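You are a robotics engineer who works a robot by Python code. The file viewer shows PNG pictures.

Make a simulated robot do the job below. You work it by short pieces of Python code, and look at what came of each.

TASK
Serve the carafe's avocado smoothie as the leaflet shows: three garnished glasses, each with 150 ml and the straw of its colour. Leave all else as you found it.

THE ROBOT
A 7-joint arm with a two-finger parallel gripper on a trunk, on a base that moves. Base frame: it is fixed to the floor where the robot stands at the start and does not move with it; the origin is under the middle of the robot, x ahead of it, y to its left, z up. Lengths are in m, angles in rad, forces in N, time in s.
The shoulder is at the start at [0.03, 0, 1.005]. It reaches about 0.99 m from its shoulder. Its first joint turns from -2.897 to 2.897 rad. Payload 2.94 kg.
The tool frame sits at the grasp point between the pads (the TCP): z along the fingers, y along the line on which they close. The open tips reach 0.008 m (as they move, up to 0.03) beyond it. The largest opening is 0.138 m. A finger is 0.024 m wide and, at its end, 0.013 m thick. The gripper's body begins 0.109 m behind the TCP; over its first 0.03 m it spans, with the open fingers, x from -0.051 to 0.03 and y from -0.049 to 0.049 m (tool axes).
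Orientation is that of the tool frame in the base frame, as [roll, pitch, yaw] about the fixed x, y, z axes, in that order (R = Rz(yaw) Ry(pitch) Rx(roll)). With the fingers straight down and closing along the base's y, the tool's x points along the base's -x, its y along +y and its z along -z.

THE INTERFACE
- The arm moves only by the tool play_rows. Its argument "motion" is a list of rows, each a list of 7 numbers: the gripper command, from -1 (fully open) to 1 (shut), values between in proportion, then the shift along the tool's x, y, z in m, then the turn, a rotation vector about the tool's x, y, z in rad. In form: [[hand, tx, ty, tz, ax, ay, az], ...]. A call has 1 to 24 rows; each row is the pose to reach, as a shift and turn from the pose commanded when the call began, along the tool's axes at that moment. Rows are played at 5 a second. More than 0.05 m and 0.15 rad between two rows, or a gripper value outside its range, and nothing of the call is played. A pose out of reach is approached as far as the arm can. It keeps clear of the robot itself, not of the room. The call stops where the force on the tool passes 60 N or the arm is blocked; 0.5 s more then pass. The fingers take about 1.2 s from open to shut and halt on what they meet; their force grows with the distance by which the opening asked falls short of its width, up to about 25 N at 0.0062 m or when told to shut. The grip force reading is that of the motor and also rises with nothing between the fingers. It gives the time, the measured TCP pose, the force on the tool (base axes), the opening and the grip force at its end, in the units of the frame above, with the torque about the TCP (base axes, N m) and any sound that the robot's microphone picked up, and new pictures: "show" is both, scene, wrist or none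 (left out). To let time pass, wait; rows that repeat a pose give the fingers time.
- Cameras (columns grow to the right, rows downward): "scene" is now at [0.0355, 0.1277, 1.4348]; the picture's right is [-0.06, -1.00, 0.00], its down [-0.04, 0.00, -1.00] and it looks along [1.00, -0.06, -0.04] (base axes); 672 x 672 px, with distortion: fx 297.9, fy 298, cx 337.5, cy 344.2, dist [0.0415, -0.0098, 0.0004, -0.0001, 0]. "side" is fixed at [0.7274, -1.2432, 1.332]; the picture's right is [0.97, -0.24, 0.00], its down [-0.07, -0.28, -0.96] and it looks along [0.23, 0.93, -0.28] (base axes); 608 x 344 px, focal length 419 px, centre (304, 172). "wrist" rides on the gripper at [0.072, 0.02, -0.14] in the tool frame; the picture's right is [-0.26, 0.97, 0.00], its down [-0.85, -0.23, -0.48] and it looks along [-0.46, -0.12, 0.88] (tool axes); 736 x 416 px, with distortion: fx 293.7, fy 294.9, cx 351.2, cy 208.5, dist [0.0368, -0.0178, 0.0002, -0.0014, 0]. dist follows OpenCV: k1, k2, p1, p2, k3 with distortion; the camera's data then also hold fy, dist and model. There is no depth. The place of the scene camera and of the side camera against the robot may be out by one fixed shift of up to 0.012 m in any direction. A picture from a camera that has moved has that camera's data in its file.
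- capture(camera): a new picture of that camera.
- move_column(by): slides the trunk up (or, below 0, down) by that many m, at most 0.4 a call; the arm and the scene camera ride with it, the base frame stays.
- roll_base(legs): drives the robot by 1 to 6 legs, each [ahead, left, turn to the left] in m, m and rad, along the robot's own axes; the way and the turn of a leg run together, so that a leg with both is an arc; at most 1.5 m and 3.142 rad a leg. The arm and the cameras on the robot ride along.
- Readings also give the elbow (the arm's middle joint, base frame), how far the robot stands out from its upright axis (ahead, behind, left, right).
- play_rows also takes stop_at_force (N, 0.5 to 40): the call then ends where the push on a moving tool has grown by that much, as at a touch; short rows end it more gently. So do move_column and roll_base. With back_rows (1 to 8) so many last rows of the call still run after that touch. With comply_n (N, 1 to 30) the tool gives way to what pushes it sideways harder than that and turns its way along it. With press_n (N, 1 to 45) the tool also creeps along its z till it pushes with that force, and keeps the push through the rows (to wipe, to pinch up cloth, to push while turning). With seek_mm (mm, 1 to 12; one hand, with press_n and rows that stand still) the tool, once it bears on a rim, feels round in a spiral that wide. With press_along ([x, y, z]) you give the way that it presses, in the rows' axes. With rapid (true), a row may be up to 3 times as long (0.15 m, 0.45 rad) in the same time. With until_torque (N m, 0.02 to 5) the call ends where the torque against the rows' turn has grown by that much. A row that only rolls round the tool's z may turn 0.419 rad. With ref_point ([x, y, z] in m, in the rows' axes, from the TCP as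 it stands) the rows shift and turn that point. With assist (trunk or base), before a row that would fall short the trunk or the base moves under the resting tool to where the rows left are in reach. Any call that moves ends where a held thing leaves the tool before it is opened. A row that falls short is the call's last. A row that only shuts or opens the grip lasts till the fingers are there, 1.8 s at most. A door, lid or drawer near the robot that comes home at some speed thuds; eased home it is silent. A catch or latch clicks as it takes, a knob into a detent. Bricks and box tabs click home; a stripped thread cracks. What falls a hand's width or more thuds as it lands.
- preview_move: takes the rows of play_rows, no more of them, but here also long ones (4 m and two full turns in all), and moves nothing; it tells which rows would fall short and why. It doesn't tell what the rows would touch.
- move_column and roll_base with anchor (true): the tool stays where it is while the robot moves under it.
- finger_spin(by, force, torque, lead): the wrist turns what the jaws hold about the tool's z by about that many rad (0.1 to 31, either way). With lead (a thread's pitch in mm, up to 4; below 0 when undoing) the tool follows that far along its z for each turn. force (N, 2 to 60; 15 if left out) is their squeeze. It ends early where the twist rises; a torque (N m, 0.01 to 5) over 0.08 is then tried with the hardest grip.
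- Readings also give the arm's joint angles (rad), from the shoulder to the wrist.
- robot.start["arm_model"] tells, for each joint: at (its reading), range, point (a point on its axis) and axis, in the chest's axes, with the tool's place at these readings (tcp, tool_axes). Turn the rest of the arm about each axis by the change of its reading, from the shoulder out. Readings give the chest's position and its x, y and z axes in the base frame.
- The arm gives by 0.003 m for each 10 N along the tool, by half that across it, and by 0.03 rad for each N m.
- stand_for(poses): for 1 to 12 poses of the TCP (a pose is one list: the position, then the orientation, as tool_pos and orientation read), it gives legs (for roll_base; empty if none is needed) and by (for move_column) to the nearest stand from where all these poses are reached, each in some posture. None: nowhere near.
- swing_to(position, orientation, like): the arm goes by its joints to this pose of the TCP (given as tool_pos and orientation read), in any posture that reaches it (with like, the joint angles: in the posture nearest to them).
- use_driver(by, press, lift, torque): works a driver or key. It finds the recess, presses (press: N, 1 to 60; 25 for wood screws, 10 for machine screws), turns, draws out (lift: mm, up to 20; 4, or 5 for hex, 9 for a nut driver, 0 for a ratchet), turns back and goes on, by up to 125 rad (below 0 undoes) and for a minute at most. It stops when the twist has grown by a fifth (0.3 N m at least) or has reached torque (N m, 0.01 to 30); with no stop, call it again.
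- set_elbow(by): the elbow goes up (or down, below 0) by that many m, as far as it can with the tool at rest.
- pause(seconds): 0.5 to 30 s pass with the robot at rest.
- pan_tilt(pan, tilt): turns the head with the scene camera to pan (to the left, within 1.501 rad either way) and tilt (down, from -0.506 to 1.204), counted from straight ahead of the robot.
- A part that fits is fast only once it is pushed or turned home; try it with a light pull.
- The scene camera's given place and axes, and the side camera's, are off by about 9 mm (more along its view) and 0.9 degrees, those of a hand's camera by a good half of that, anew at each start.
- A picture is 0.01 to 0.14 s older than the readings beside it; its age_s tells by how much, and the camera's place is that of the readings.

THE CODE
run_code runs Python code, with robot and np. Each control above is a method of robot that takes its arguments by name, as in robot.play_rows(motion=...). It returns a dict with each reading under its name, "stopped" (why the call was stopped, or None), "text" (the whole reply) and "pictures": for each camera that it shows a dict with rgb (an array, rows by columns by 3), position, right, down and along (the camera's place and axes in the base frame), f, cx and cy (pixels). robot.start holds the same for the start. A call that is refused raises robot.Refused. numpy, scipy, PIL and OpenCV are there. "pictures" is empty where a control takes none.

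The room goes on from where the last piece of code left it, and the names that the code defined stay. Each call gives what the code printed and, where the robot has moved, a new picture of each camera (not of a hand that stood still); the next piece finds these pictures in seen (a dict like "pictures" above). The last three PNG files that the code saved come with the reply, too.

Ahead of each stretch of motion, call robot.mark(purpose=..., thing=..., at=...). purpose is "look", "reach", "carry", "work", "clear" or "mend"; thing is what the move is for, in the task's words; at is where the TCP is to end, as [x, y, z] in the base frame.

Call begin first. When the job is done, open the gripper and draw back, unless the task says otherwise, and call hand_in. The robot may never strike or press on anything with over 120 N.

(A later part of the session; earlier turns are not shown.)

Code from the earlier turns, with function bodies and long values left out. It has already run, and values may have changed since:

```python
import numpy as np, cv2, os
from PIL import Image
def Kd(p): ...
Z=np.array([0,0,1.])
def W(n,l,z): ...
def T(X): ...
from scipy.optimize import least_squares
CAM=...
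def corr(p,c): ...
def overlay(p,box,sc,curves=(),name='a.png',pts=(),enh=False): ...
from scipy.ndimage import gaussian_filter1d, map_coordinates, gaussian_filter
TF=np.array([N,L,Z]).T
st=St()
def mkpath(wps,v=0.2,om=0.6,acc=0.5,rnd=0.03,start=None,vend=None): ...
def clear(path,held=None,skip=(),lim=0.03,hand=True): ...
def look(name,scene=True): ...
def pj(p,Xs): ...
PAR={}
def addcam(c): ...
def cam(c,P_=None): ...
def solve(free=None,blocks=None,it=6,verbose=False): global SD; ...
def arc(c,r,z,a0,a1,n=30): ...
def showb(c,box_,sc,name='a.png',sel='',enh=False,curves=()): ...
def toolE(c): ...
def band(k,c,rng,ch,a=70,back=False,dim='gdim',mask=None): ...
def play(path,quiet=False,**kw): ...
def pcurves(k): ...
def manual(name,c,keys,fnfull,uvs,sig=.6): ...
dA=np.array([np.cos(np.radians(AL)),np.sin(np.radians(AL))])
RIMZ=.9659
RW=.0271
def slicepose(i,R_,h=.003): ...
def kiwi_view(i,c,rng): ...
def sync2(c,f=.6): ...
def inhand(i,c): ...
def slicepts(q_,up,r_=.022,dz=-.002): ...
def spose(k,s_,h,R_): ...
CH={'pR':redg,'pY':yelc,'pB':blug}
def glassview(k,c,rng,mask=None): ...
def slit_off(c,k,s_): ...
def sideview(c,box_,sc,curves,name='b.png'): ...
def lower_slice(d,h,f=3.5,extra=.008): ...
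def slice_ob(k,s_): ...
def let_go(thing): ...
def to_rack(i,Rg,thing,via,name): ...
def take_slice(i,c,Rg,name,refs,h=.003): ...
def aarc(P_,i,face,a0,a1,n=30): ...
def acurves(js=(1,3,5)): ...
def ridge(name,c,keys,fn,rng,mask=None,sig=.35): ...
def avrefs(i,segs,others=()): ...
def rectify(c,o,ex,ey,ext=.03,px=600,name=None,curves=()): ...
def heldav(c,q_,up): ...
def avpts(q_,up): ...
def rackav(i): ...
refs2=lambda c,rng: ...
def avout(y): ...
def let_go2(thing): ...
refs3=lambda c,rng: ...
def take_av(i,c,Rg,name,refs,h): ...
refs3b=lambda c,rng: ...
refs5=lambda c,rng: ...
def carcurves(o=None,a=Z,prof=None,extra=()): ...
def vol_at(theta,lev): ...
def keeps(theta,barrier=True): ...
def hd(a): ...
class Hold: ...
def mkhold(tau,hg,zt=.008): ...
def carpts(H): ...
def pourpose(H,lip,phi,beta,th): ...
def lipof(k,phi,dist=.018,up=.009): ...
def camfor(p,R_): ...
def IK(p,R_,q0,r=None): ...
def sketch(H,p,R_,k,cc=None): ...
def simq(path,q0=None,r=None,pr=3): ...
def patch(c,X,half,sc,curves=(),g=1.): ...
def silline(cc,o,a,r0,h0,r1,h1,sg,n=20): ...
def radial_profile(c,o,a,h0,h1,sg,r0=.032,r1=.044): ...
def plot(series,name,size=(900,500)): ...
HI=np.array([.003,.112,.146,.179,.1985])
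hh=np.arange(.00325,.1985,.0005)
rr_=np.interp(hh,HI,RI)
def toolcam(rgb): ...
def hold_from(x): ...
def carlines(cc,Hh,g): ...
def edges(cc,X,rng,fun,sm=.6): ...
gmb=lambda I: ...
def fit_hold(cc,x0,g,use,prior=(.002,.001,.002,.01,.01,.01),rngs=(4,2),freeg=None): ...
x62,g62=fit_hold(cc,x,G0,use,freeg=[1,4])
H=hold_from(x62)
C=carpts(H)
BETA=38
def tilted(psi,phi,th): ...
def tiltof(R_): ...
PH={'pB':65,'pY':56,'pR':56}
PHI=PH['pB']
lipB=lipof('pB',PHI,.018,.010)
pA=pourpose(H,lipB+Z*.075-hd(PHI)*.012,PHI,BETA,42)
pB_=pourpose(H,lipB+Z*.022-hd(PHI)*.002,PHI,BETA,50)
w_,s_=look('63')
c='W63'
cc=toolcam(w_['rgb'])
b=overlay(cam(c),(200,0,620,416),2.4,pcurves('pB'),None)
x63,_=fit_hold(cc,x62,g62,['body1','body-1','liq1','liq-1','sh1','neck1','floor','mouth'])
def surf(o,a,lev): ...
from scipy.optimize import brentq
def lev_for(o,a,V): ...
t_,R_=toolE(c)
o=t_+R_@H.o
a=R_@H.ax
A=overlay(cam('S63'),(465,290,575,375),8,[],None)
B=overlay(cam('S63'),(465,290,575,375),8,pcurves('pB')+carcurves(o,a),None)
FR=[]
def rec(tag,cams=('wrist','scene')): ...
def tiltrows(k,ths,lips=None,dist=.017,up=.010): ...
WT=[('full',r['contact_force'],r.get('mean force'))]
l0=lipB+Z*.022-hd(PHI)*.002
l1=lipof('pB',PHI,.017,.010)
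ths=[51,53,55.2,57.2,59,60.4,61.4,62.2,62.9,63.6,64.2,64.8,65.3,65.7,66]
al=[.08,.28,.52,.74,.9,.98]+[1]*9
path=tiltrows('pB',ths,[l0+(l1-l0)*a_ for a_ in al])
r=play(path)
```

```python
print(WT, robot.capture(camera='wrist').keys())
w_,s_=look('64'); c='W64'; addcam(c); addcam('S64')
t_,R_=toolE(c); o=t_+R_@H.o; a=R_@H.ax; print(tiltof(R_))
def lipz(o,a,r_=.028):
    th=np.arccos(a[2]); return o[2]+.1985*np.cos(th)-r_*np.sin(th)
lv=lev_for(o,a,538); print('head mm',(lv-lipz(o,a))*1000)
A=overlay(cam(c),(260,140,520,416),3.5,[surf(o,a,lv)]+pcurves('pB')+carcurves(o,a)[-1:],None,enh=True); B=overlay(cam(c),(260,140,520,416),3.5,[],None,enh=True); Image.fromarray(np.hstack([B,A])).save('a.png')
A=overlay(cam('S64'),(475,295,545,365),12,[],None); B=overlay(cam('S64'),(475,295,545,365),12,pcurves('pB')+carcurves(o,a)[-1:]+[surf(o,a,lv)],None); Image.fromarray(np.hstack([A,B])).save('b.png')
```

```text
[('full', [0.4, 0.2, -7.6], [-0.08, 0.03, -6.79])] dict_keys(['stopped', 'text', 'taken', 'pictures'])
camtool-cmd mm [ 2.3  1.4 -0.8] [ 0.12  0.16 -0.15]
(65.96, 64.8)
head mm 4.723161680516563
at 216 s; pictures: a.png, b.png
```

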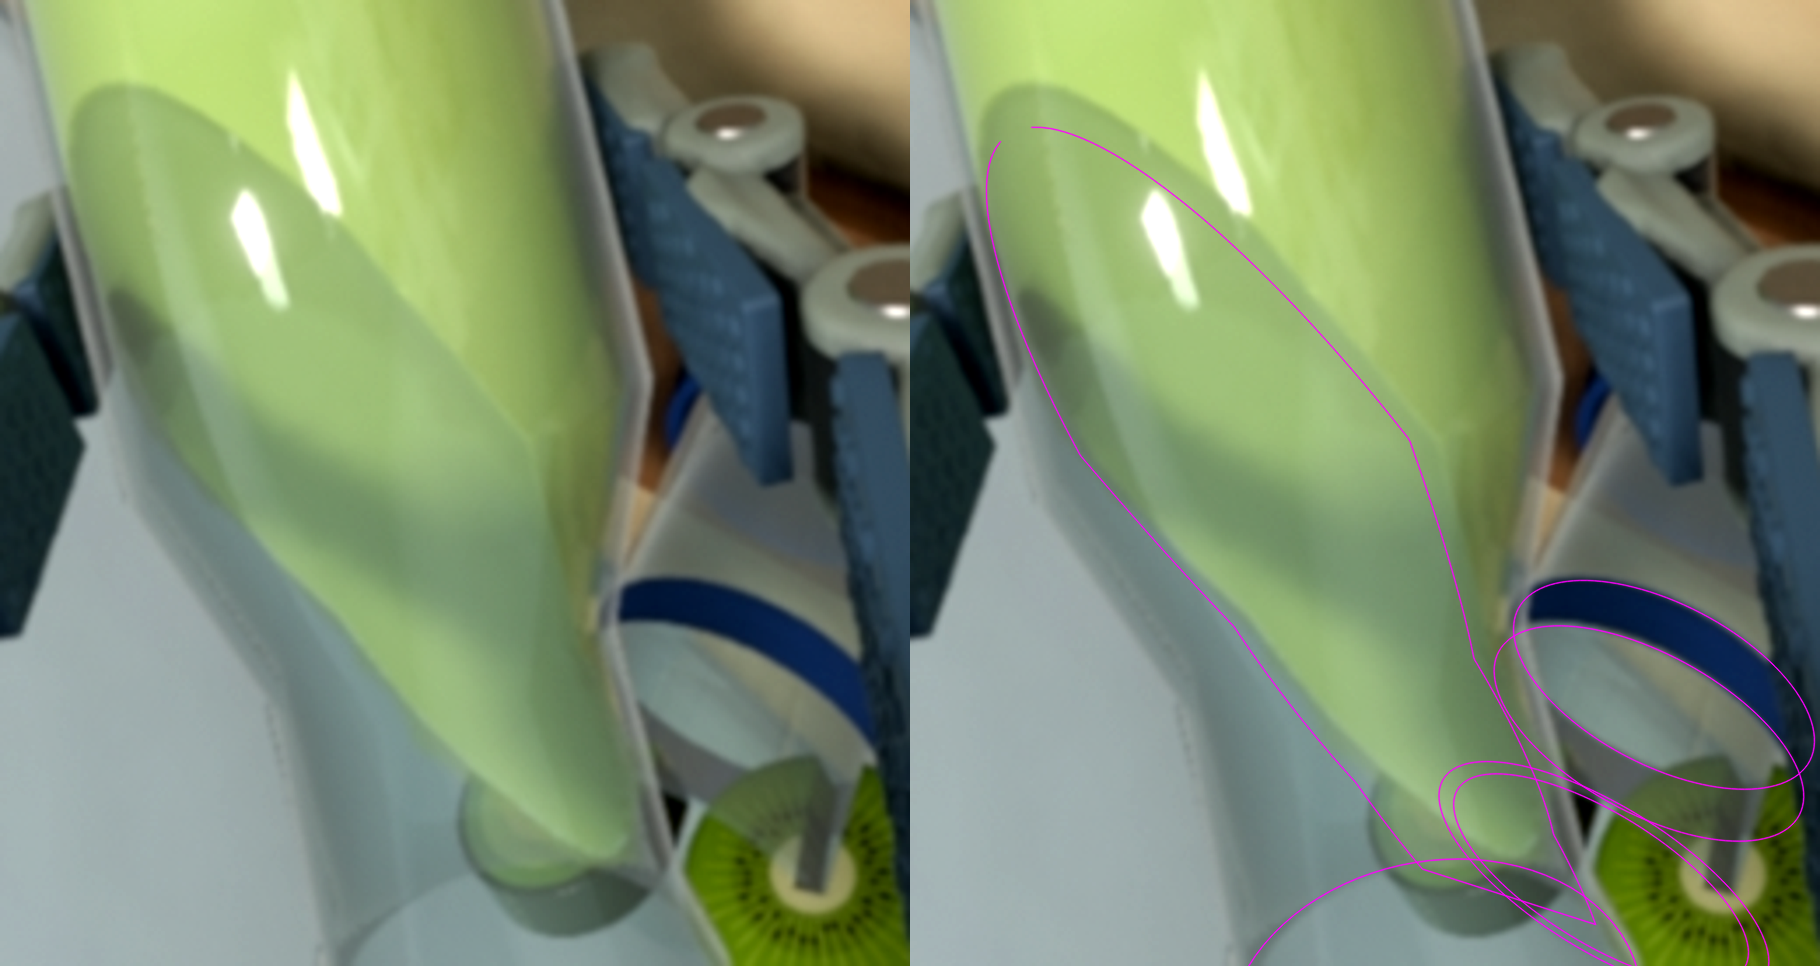

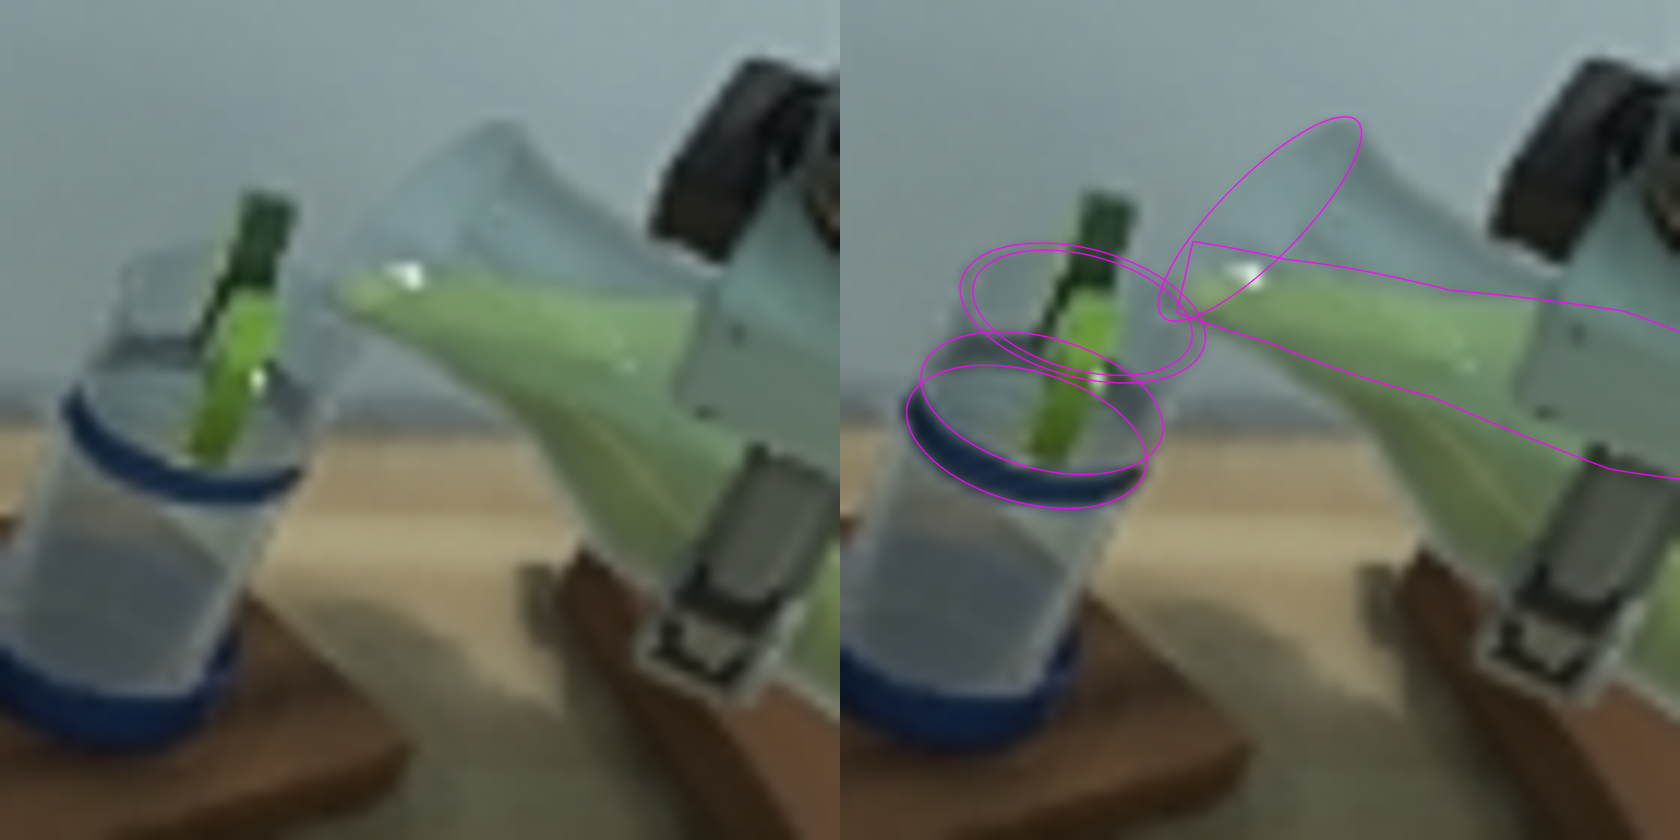

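```python
r=robot.pause(seconds=2); WT.append(('66',r['contact_force'],r.get('mean force'))); print(WT)
w_,s_=look('65'); c='W65'; addcam(c); addcam('S65')
t_,R_=toolE(c); o=t_+R_@H.o; a=R_@H.ax; print(tiltof(R_))
lv2=o[2]+.1322*a[2]; print((lv2-lipz(o,a))*1000)
A=overlay(cam(c),(260,140,520,416),3.5,[surf(o,a,lv2)],None,enh=True); 
t3,R3=toolE('W63'); o3=t3+R3@H.o; a3=R3@H.ax; B=overlay(cam('W63'),(260,140,520,416),3.5,[surf(o3,a3,o3[2]+.1322*a3[2])],None,enh=True); Image.fromarray(np.hstack([A,B])).save('a.png')
print(lev_for(o3,a3,538)-o3[2],.1322*a3[2])
A=overlay(cam('S65'),(390,290,560,390),6,[],'b.png')
```

```text
[('full', [0.4, 0.2, -7.6], [-0.08, 0.03, -6.79]), ('66', [0.7, -0.2, -7.1], [0.06, -0.15, -6.8])]
camtool-cmd mm [ 2.2  1.4 -0.8] [ 0.11  0.16 -0.14]
(65.97, 64.8)
-1.4270651716883354
0.08937238351855337 0.08506730686304455
at 218 s; pictures: scene, wrist, side, a.png, b.png
```

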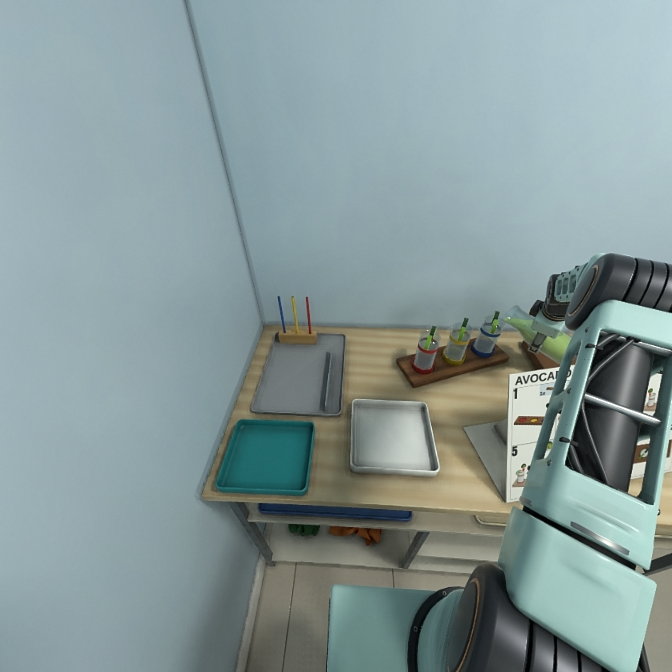

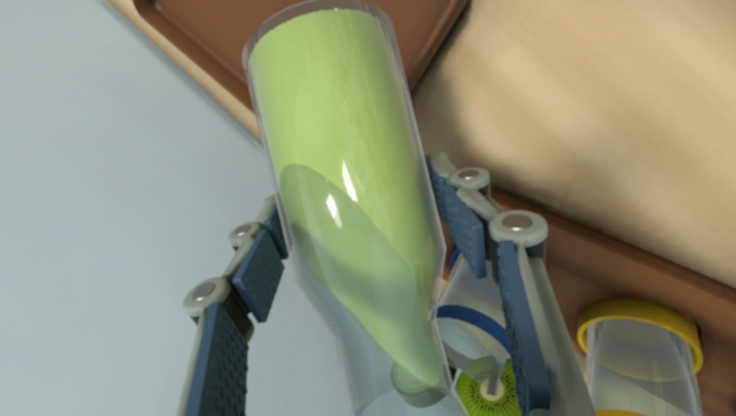

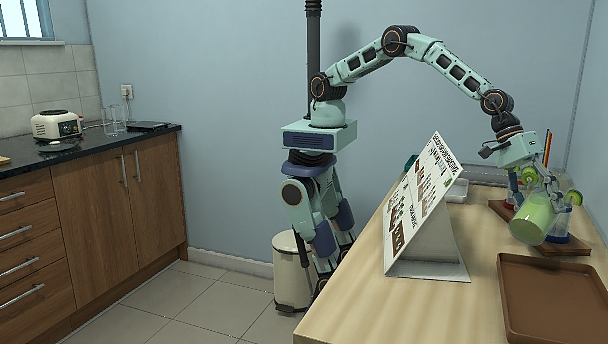

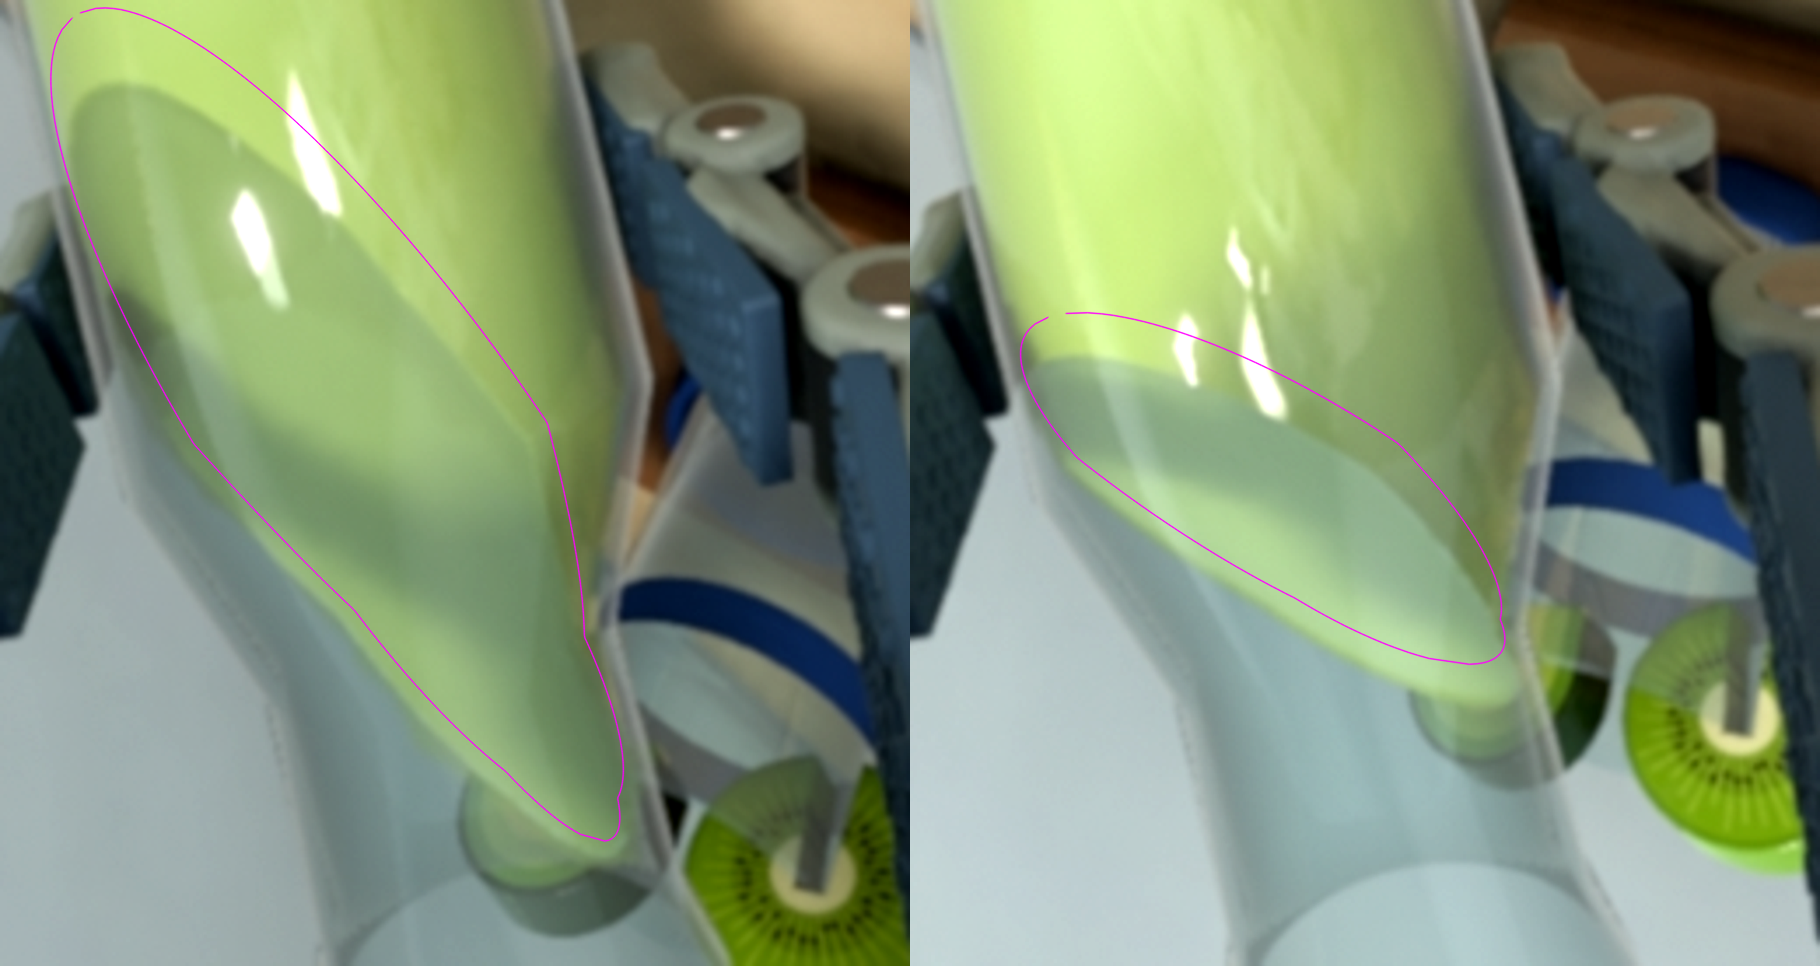

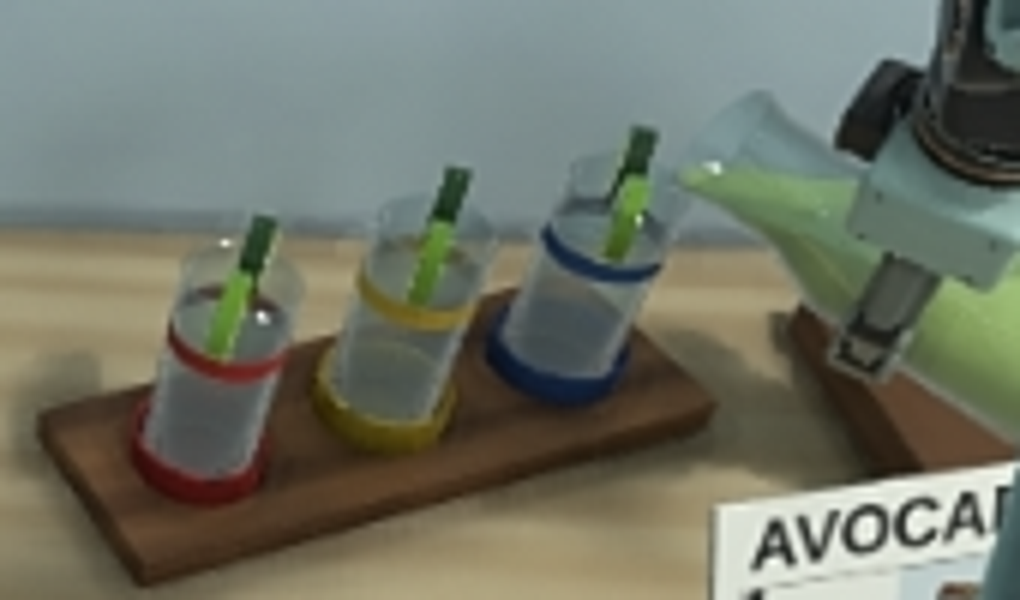

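```python
def surf_tool(Hh,upt,lev,ri=None,n=200):
    """outline in tool frame for up-vector upt and level lev above bottom centre"""
    o,a=Hh.o,Hh.ax; cth=a@upt; sth=np.sqrt(1-cth**2); x=(a*cth-upt)/sth; y=np.cross(a,x); rr=rr_ if ri is None else np.interp(hh,HI,ri)
    x0=(hh*cth-lev)/sth; yy=np.sqrt(np.maximum(rr**2-x0**2,0)); A=o+hh[:,None]*a+x0[:,None]*x
    return A+yy[:,None]*y,A-yy[:,None]*y,abs(x0)<rr
from scipy.spatial import cKDTree
def fit_surface(c,pts,slope=True,Hh=None):
    Hh=Hh or H; cc=toolcam(CAM[c][1]['rgb']); t_,R_=toolE(c); up0=R_.T@Z; e1=Hh.ax-(Hh.ax@up0)*up0; e1/=np.linalg.norm(e1); e2=np.cross(up0,e1); pts=np.array(pts,float)
    def outl(v):
        up=up0+v[1]*e1+v[2]*e2; up/=np.linalg.norm(up); A,B,ok=surf_tool(Hh,up,v[0]); return np.r_[A[ok],B[ok][::-1]],up
    def f(v):
        U=pj(cc,outl(v)[0]); U=np.r_[U,U[:1]]; a_,b_=U[:-1],U[1:]; d=b_-a_; t=np.clip(((pts[:,None]-a_)*d).sum(-1)/((d*d).sum(-1)+1e-9),0,1); D=np.linalg.norm(pts[:,None]-a_-t[...,None]*d,axis=-1); j=D.argmin(1)
        sg=np.sign(d[j,0]*(pts[:,1]-a_[j,1])-d[j,1]*(pts[:,0]-a_[j,0])); return np.r_[D.min(1)*sg,v[1:]*(5 if slope else 5000)]
    th=np.degrees(np.arccos(Hh.ax@up0)); best=min((np.sum(f(np.array([l_,0,0]))**2),l_) for l_ in np.arange(-.03,.14,.001) if surf_tool(Hh,up0,l_)[2].sum()>5)
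    s_=least_squares(f,[best[1],0,0],x_scale=[1e-3,1e-2,1e-2],diff_step=None); X,up=outl(s_.x); th2=np.degrees(np.arccos(Hh.ax@up))
    print(c,'theta %.2f eff %.2f lat %.2f lev %.4f V %.1f head %.2f rms %.2f'%(th,th2,np.degrees(s_.x[2]),s_.x[0],vol_at(th2,s_.x[0])[0],1000*(s_.x[0]-.1985*np.cos(np.radians(th2))+.028*np.sin(np.radians(th2))),np.sqrt(np.mean(s_.fun[:-2]**2))))
    return X,cc
cv=lambda P,ox=0:[(260+(x-ox)/3.5-.5,140+y/3.5-.5) for x,y in P]
P65=cv([(125,86),(85,105),(170,98),(260,157),(345,228),(440,332),(528,440),(545,550),(585,650),(240,522),(330,612),(420,720),(500,797),(160,440)])
P63=cv([(1075,357),(1150,368),(1250,410),(1370,472),(1450,550),(1075,470),(1200,555),(1320,632),(1400,680),(1470,700)],910)
ims=[]
for c_,P in(('W65',P65),('W63',P63)):
    fit_surface(c_,P,False); X,cc=fit_surface(c_,P); ims.append(overlay(cc,(260,140,520,416),3.5,[X],None,enh=True))
Image.fromarray(np.hstack(ims)).save('a.png')
```

```text
W65 theta 65.97 eff 65.96 lat -0.00 lev 0.0577 V 521.5 head 2.41 rms 2.05
W65 theta 65.97 eff 65.25 lat 0.42 lev 0.0586 V 518.1 head 0.92 rms 1.46
W63 theta 49.95 eff 49.95 lat -0.00 lev 0.0887 V 535.2 head -17.58 rms 1.44
W63 theta 49.95 eff 49.98 lat -1.33 lev 0.0884 V 533.9 head -17.83 rms 1.06
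at 218 s; pictures: a.png
```

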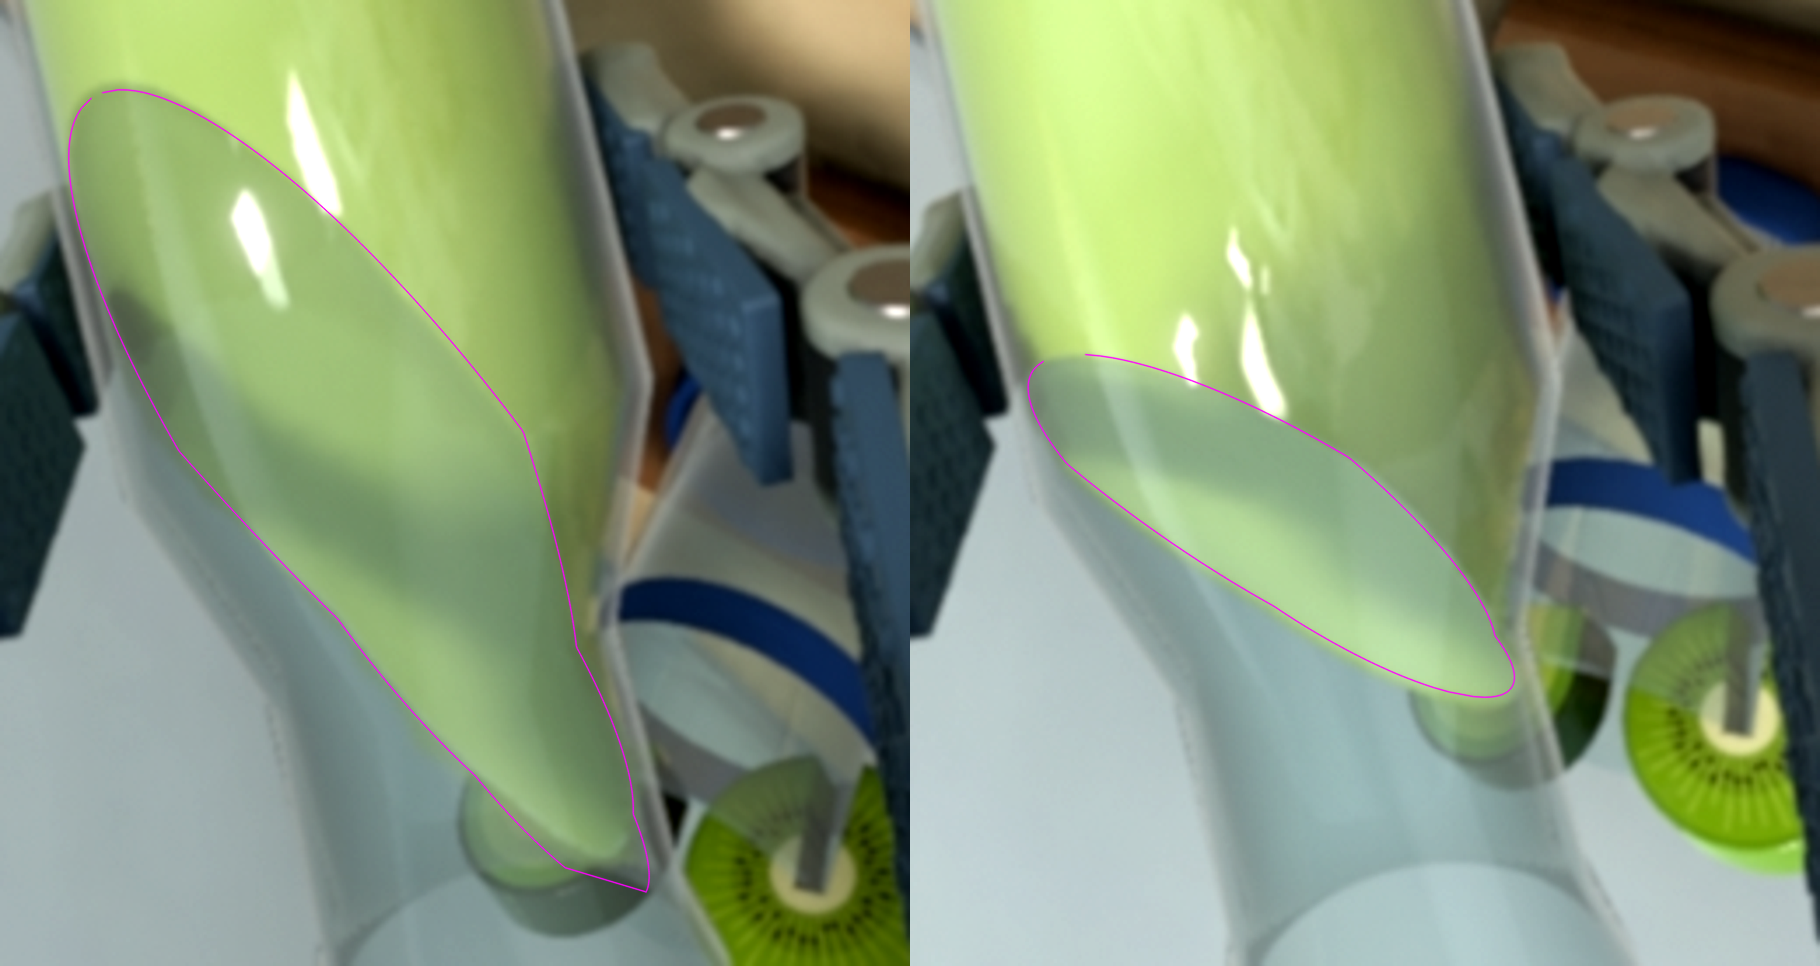

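```python
import time
FR=[]
r=play(tiltrows('pB',[66.5,67.1,67.7,68.3,68.8,69]))
for i in range(10): rec('b2')
Image.fromarray(np.vstack([np.hstack([overlay(FR[i]['scene'],(470,295,540,365),6,[],None) for i in(0,2,5,9)]),np.hstack([overlay(FR[i]['wrist'],(390,246,560,416),420/170,[],None) for i in(0,2,5,9)])])).save('a.png')
```

```text
t 220.0 | tcp [1.4711 0.4991 0.9705] | F [-0.6, -0.5, -6.8] | M [0.06, -0.06, 0.0] | w 0.0792 24.1 | q [0.463, 1.028, -0.045, 1.098, -0.332, 0.45, -1.059] | elbow [1.0841 0.7608 1.3514] []
at 220 s; pictures: scene, wrist, side, a.png
```

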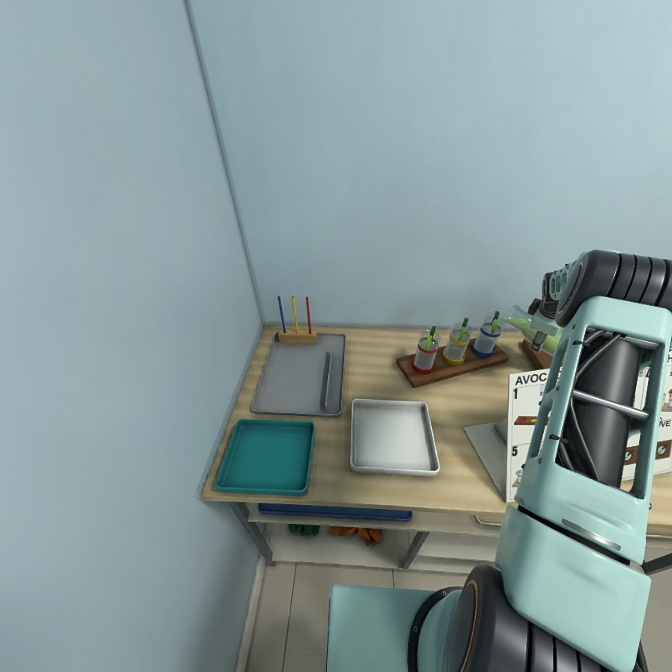

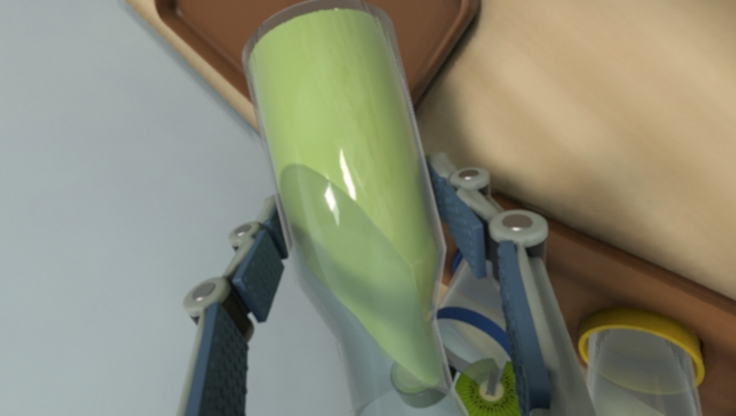

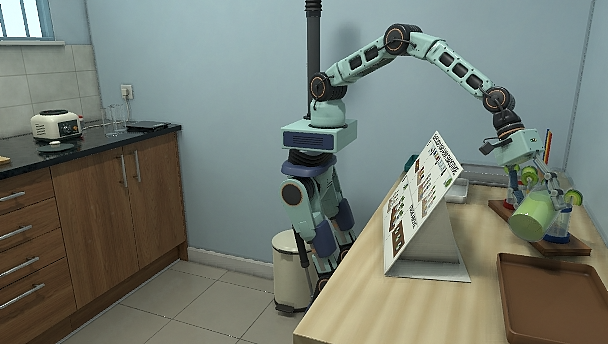

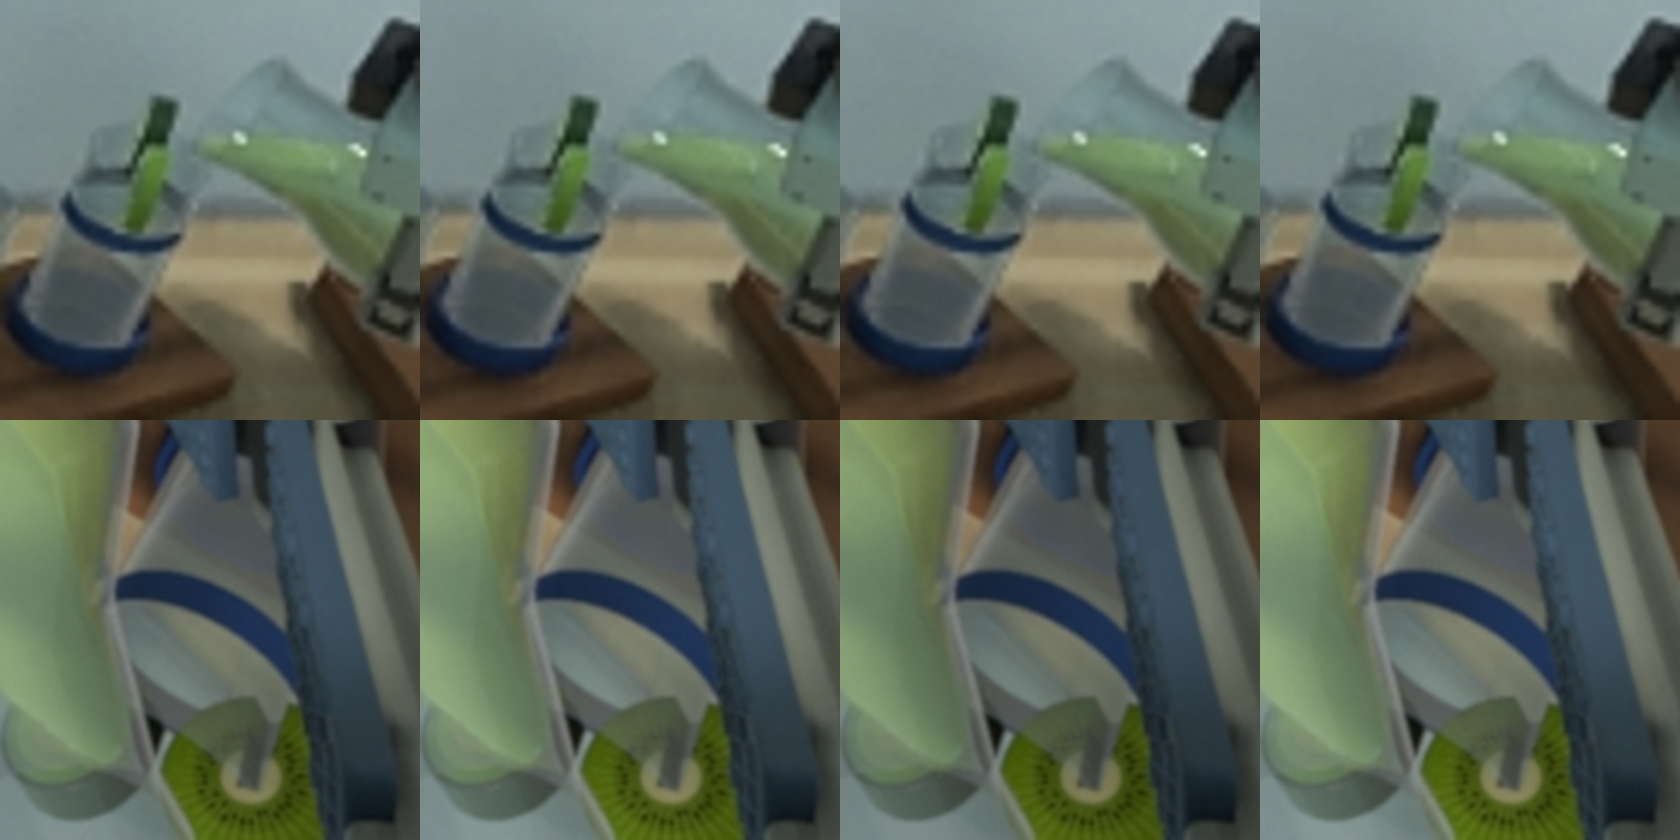

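```python
def greenfrac(p,k,z=.865):
    X=np.concatenate([arc(PAR[k],r_,z,0,360,24) for r_ in(.004,.01,.016)]); u=pj(corr(p,PAR['C_scene']),X); im=p['rgb'].astype(float)
    v=np.stack([map_coordinates(im[...,j],[u[:,1],u[:,0]],order=1) for j in range(3)],-1); return round(float(np.mean(v[:,1]-v[:,2])),1)
g0=greenfrac(FR[-1]['scene'],'pB'); print(g0); FR=[]; TH=69
for step in range(2):
    r=play(tiltrows('pB',[TH+.4,TH+.8,TH+1.2,TH+1.5])); TH+=1.5
    for i in range(3): d=rec('b3')
    g=greenfrac(d['scene'],'pB'); print(TH,g)
    if g>g0+3: break
for i in range(4): rec('b3')
ids=np.linspace(0,len(FR)-1,4).round().astype(int)
Image.fromarray(np.vstack([np.hstack([overlay(FR[i]['scene'],(470,295,540,365),6,[],None) for i in ids]),np.hstack([overlay(FR[i]['wrist'],(390,246,560,416),420/170,[],None) for i in ids])])).save('a.png')
```

```text
-1.5
t 221.3 | tcp [1.4692 0.498  0.9742] | F [0.4, 0.1, -5.7] | M [0.06, -0.08, -0.01] | w 0.0792 24.1 | q [0.445, 1.025, -0.068, 1.098, -0.342, 0.456, -1.045] | elbow [1.0823 0.766  1.35  ] []
70.5 -1.8
t 222.2 | tcp [1.4701 0.4987 0.9758] | F [0.7, -0.5, -7.4] | M [0.08, -0.08, 0.03] | w 0.0792 24.6 | q [0.421, 1.025, -0.096, 1.101, -0.356, 0.454, -1.026] | elbow [1.0877 0.7711 1.3503] []
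72.0 -1.8
at 222 s; pictures: scene, wrist, side, a.png
```

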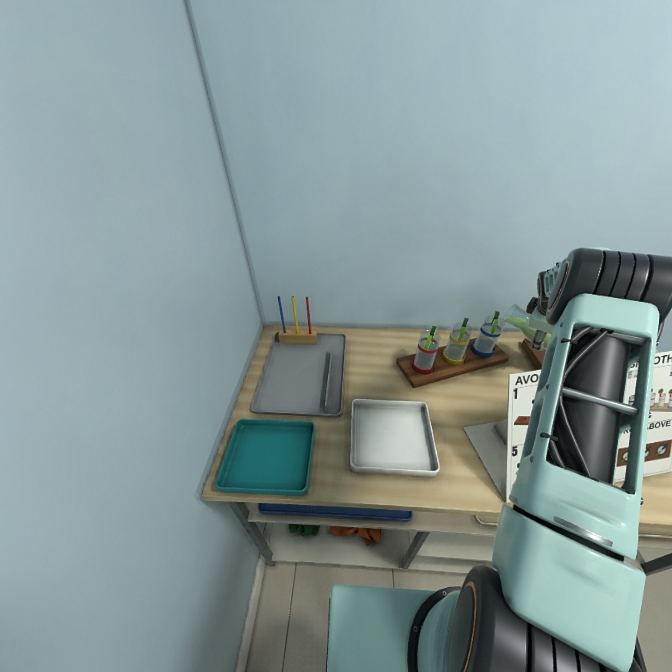

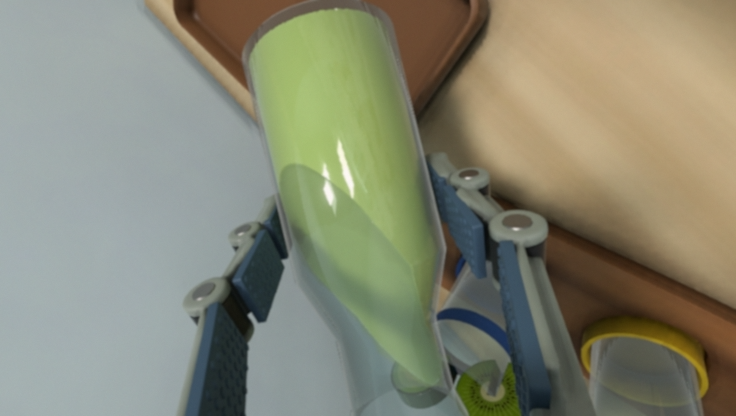

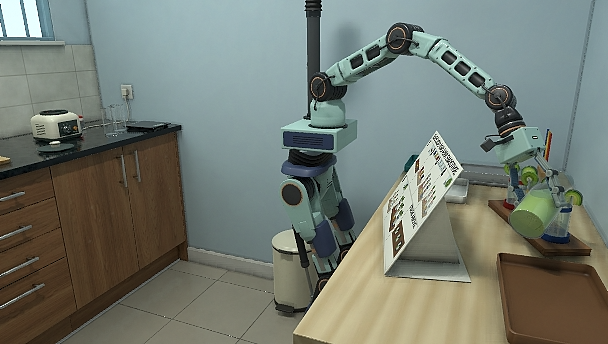

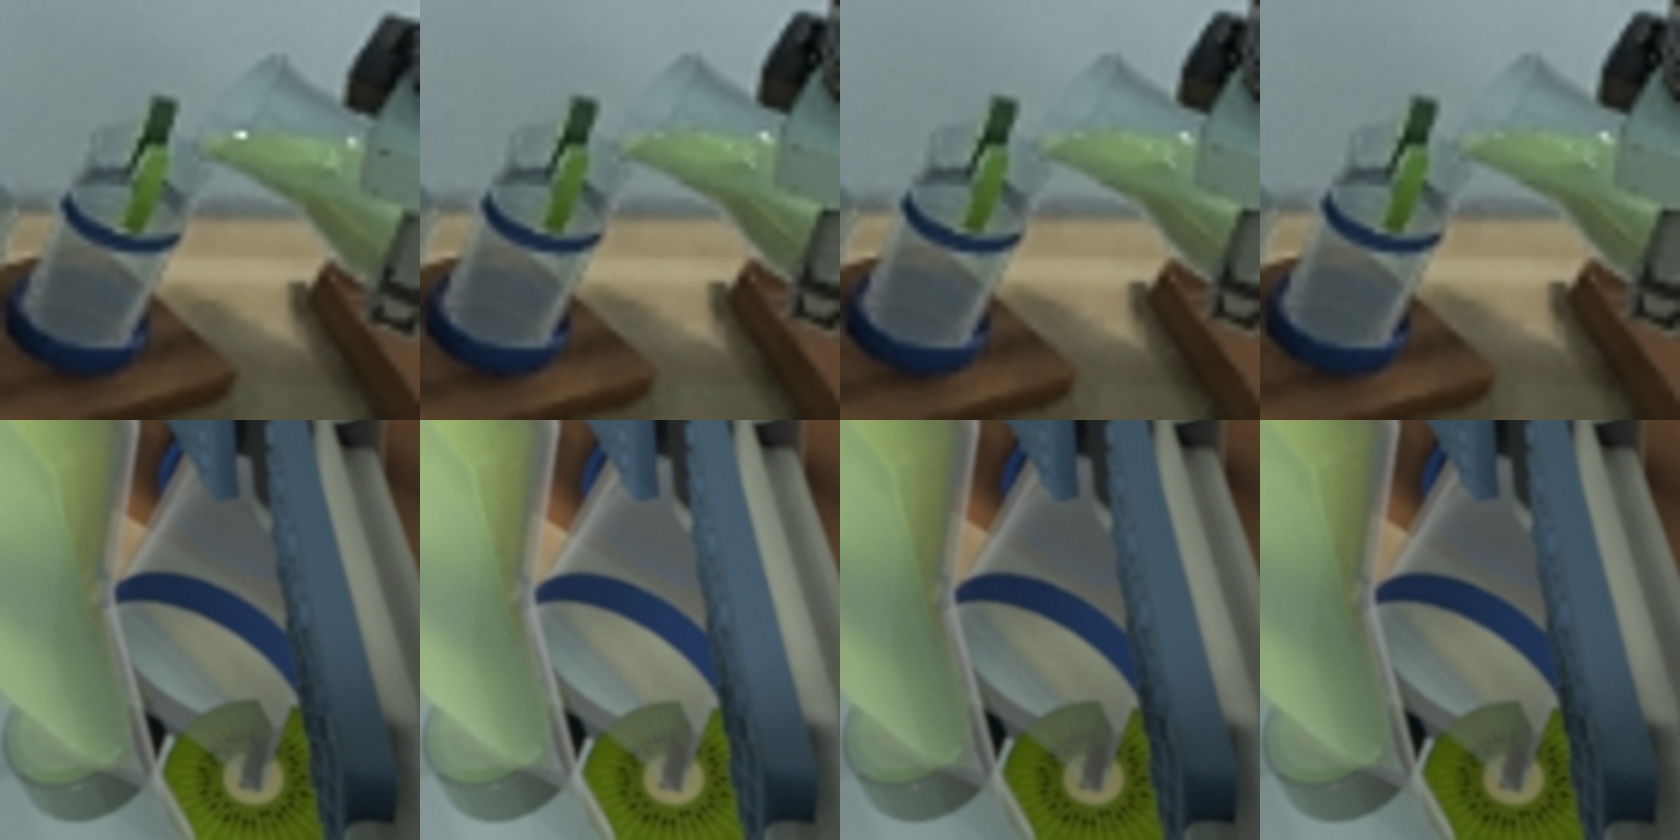

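```python
RIN=.0256; FLOOR=.8402; MLMM=np.pi*RIN**2*1e3
def gscore(im): im=im.astype(float); return np.minimum(2*(im[...,1]-im[...,0]),im[...,1]-im[...,2])
_RC={}
def pixrays(p,kind):
    if kind not in _RC:
        h_,w_=p['rgb'].shape[:2]; U,V=np.meshgrid(np.arange(w_),np.arange(h_)); uv=np.c_[U.ravel(),V.ravel()].astype(float)
        B=np.array([p['right'],p['down'],p['along']]); K_,d_=Kd(p)
        xy=cv2.undistortPoints(uv[:,None],K_,d_)[:,0]; _RC[kind]=np.c_[xy,np.ones(len(xy))].reshape(h_,w_,3)
    return _RC[kind]
Image.fromarray(FR[-1]['wrist']['rgb']).crop((380,200,600,416)).resize((880,864),Image.BICUBIC).save('a.png')
```

```text
at 222 s; pictures: a.png
```

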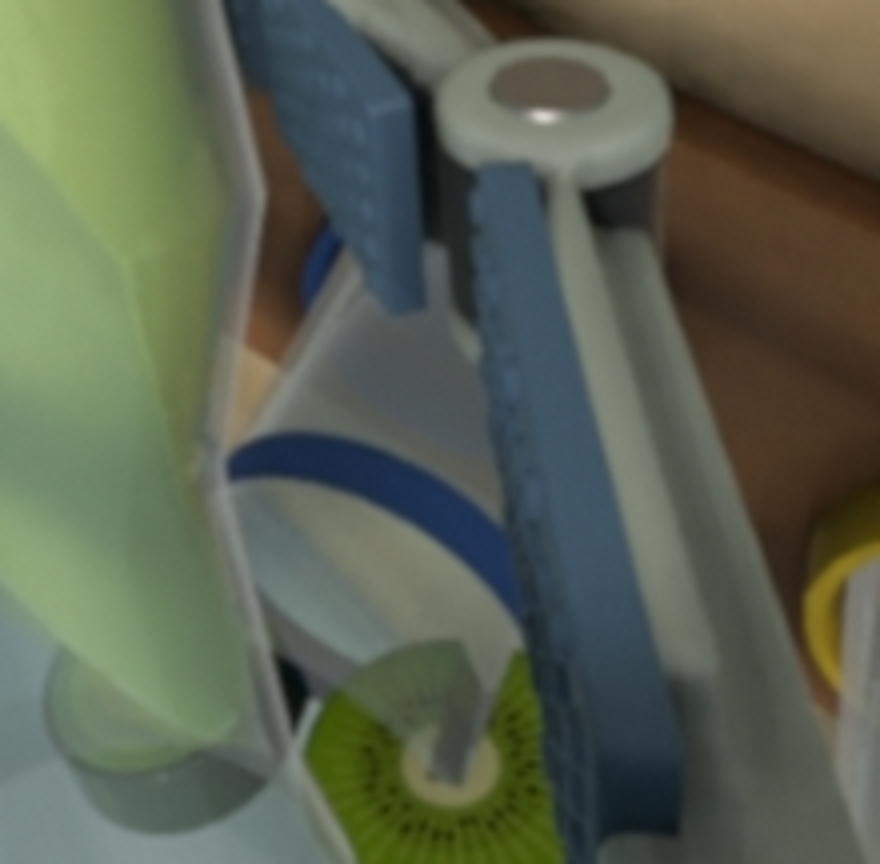

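```python
WM=np.zeros((416,736),np.uint8); cv2.fillPoly(WM,[(np.array([(272,200),(355,290),(390,325),(445,325),(475,380),(495,540),(520,700),(330,700),(280,610),(242,480),(255,340)])/4+[380,200]).round().astype(np.int32)],1); WM=WM>0
def gauge_map(cc,kind,k):
    U=pj(cc,np.r_[arc(PAR[k],RIN,FLOOR,0,360,24),arc(PAR[k],RIN,.95,0,360,24)]); h_,w_=cc['rgb'].shape[:2]
    x0,y0=np.maximum(U.min(0).astype(int),0); x1,y1=np.minimum(U.max(0).astype(int)+2,[w_,h_])
    D=pixrays(cc,kind)[y0:y1,x0:x1]@np.array([cc['right'],cc['down'],cc['along']])@TF; P=T(cc['position']) if False else np.array(cc['position'])@TF
    def hit(r_):
        o=P[:2]-PAR[k]; A=(D[...,:2]**2).sum(-1); B=D[...,:2]@o; q=B*B-A*(o@o-r_*r_); s_=np.sqrt(np.maximum(q,0)); return P[2]+D[...,2]*(-B-s_)/A,P[2]+D[...,2]*(-B+s_)/A,q>0
    zi,zo,ok=hit(RIN); ok&=hit(RIN*.85)[2]; zb=hit(.029)[0]; zc=hit(.0345)[0]
    ok&=(zb>.861)&~((zb>.9225)&(zb<.938))&(zi>FLOOR)
    for s_ in(-1,1):
        cen=np.r_[PAR[k]+s_*RW*dA,RIMZ-.002]; nrm=np.r_[-dA[1],dA[0],0]
        for y in(-.007,-.0035,0,.0035,.007):
            t=((cen+nrm*y-P)@nrm)/(D@nrm); ok&=np.linalg.norm(P+D*t[...,None]-cen-nrm*y,axis=-1)>.027
    if kind=='wrist': ok&=WM[y0:y1,x0:x1]
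    return (x0,y0,x1,y1),np.maximum(zo,FLOOR),zi,ok
def gauge(p,kind,k,thr=14,E=None):
    cc=corr(p,PAR['C_'+kind]); 
    if E is not None: cc=corr(cc,E)
    (x0,y0,x1,y1),zo,zi,ok=gauge_map(cc,kind,k)
    if ok.sum()<15: return None,0
    g=gscore(cc['rgb'][y0:y1,x0:x1])[ok]>thr; z=zo[ok]; i=np.argsort(z); z=z[i]; g=g[i]
    err=np.r_[0,np.cumsum(~g)]+np.r_[np.cumsum(g[::-1])[::-1],0]; j=err.argmin()
    return (0. if j==0 else round(float((z[min(j,len(z)-1)]-FLOOR)*1000*MLMM),1)),round(float(g.mean()),3)
t0=time.time(); print(gauge(FR[-1]['wrist'],'wrist','pB'),gauge(FR[-1]['scene'],'scene','pB')); t0=time.time(); gauge(FR[-1]['wrist'],'wrist','pB'); print(time.time()-t0)
for kind in('wrist','scene'):
    b_,zo,zi,ok=gauge_map(corr(FR[-1][kind],PAR['C_'+kind]),kind,'pB'); print(kind,b_,ok.sum(),np.percentile(zo[ok],[0,10,30,50,70,90,100]).round(3),np.percentile(gscore(FR[-1][kind]['rgb'][b_[1]:b_[3],b_[0]:b_[2]])[ok],[50,95,100]))
print(gscore(FR[-1]['wrist']['rgb'][[100,250,300],[330,350,400]]),gscore(FR[-1]['scene']['rgb'][[320,322],[515,522]]))
```

```text
(0.0, 0.003) (0.0, 0.0)
0.025496244430541992
wrist (np.int64(426), np.int64(246), np.int64(538), np.int64(402)) 2723 [0.84  0.851 0.868 0.9   0.91  0.922 0.934] [ 4. 12. 16.]
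scene (np.int64(473), np.int64(319), np.int64(503), np.int64(357)) 340 [0.84  0.84  0.852 0.871 0.908 0.943 0.966] [ 0.  9. 13.]
[48. 52. 40.] [48. 41.]
at 222 s; pictures: none, as the robot has not moved
```

```python
def reading(k,tag):
    d=rec(tag); d['gw']=gauge(d['wrist'],'wrist',k,20); d['gs']=gauge(d['scene'],'scene',k,20); d['TH']=TH; d['wall']=time.time(); return d
FR=[]; flow=False
while TH<79.4 and not flow:
    r=play(tiltrows('pB',[TH+.5,TH+1.,TH+1.5]),quiet=True); TH+=1.5
    d=reading('pB','b4'); print(TH,r['clock'],r['contact_force'],d['gw'],d['gs'],r.get('sound'))
    flow=d['gw'][1]>.02 or d['gs'][1]>.03
if flow:
    for i in range(25):
        d=reading('pB','b4'); print(d['gw'],d['gs'],end=' ')
        if max(d['gw'][0],d['gs'][0])>85:
            r=play(tiltrows('pB',[TH-5,TH-10,TH-12])); TH-=12; break
ids=np.linspace(max(len(FR)-28,0),len(FR)-1,4).round().astype(int)
Image.fromarray(np.vstack([np.hstack([overlay(FR[i]['scene'],(470,295,540,365),6,[],None) for i in ids]),np.hstack([overlay(FR[i]['wrist'],(390,246,560,416),420/170,[],None) for i in ids])])).save('a.png')
```

```text
73.5 223.1 [0.2, -0.6, -6.3] (0.0, 0.095) (0.0, 0.096) None
(41.1, 0.191) (25.9, 0.262) (42.2, 0.22) (41.3, 0.319) (46.9, 0.17) (47.7, 0.333) (53.5, 0.253) (45.3, 0.357) (57.6, 0.297) (47.7, 0.36) (60.5, 0.333) (53.8, 0.377) (62.2, 0.276) (53.8, 0.409) (63.5, 0.333) (60.2, 0.427) (65.6, 0.355) (60.3, 0.447) (68.0, 0.325) (72.2, 0.48) (68.1, 0.353) (72.2, 0.488) (73.9, 0.44) (72.2, 0.515) (72.8, 0.376) (73.6, 0.497) (70.2, 0.317) (73.0, 0.5) (72.8, 0.364) (75.4, 0.515) (75.2, 0.389) (75.4, 0.477) (76.1, 0.365) (75.4, 0.503) (80.5, 0.433) (73.6, 0.494) (75.4, 0.353) (73.0, 0.482) (82.6, 0.421) (75.4, 0.465) (85.5, 0.45) (75.4, 0.503) t 228.1 | tcp [1.4698 0.499  0.9553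] | F [-1.2, -0.1, -6.2] | M [0.06, -0.06, -0.02] | w 0.0792 24.9 | q [0.583, 1.052, 0.101, 1.084, -0.264, 0.44, -1.154] | elbow [1.0666 0.7295 1.3433] []
at 228 s; pictures: scene, wrist, side, a.png
```

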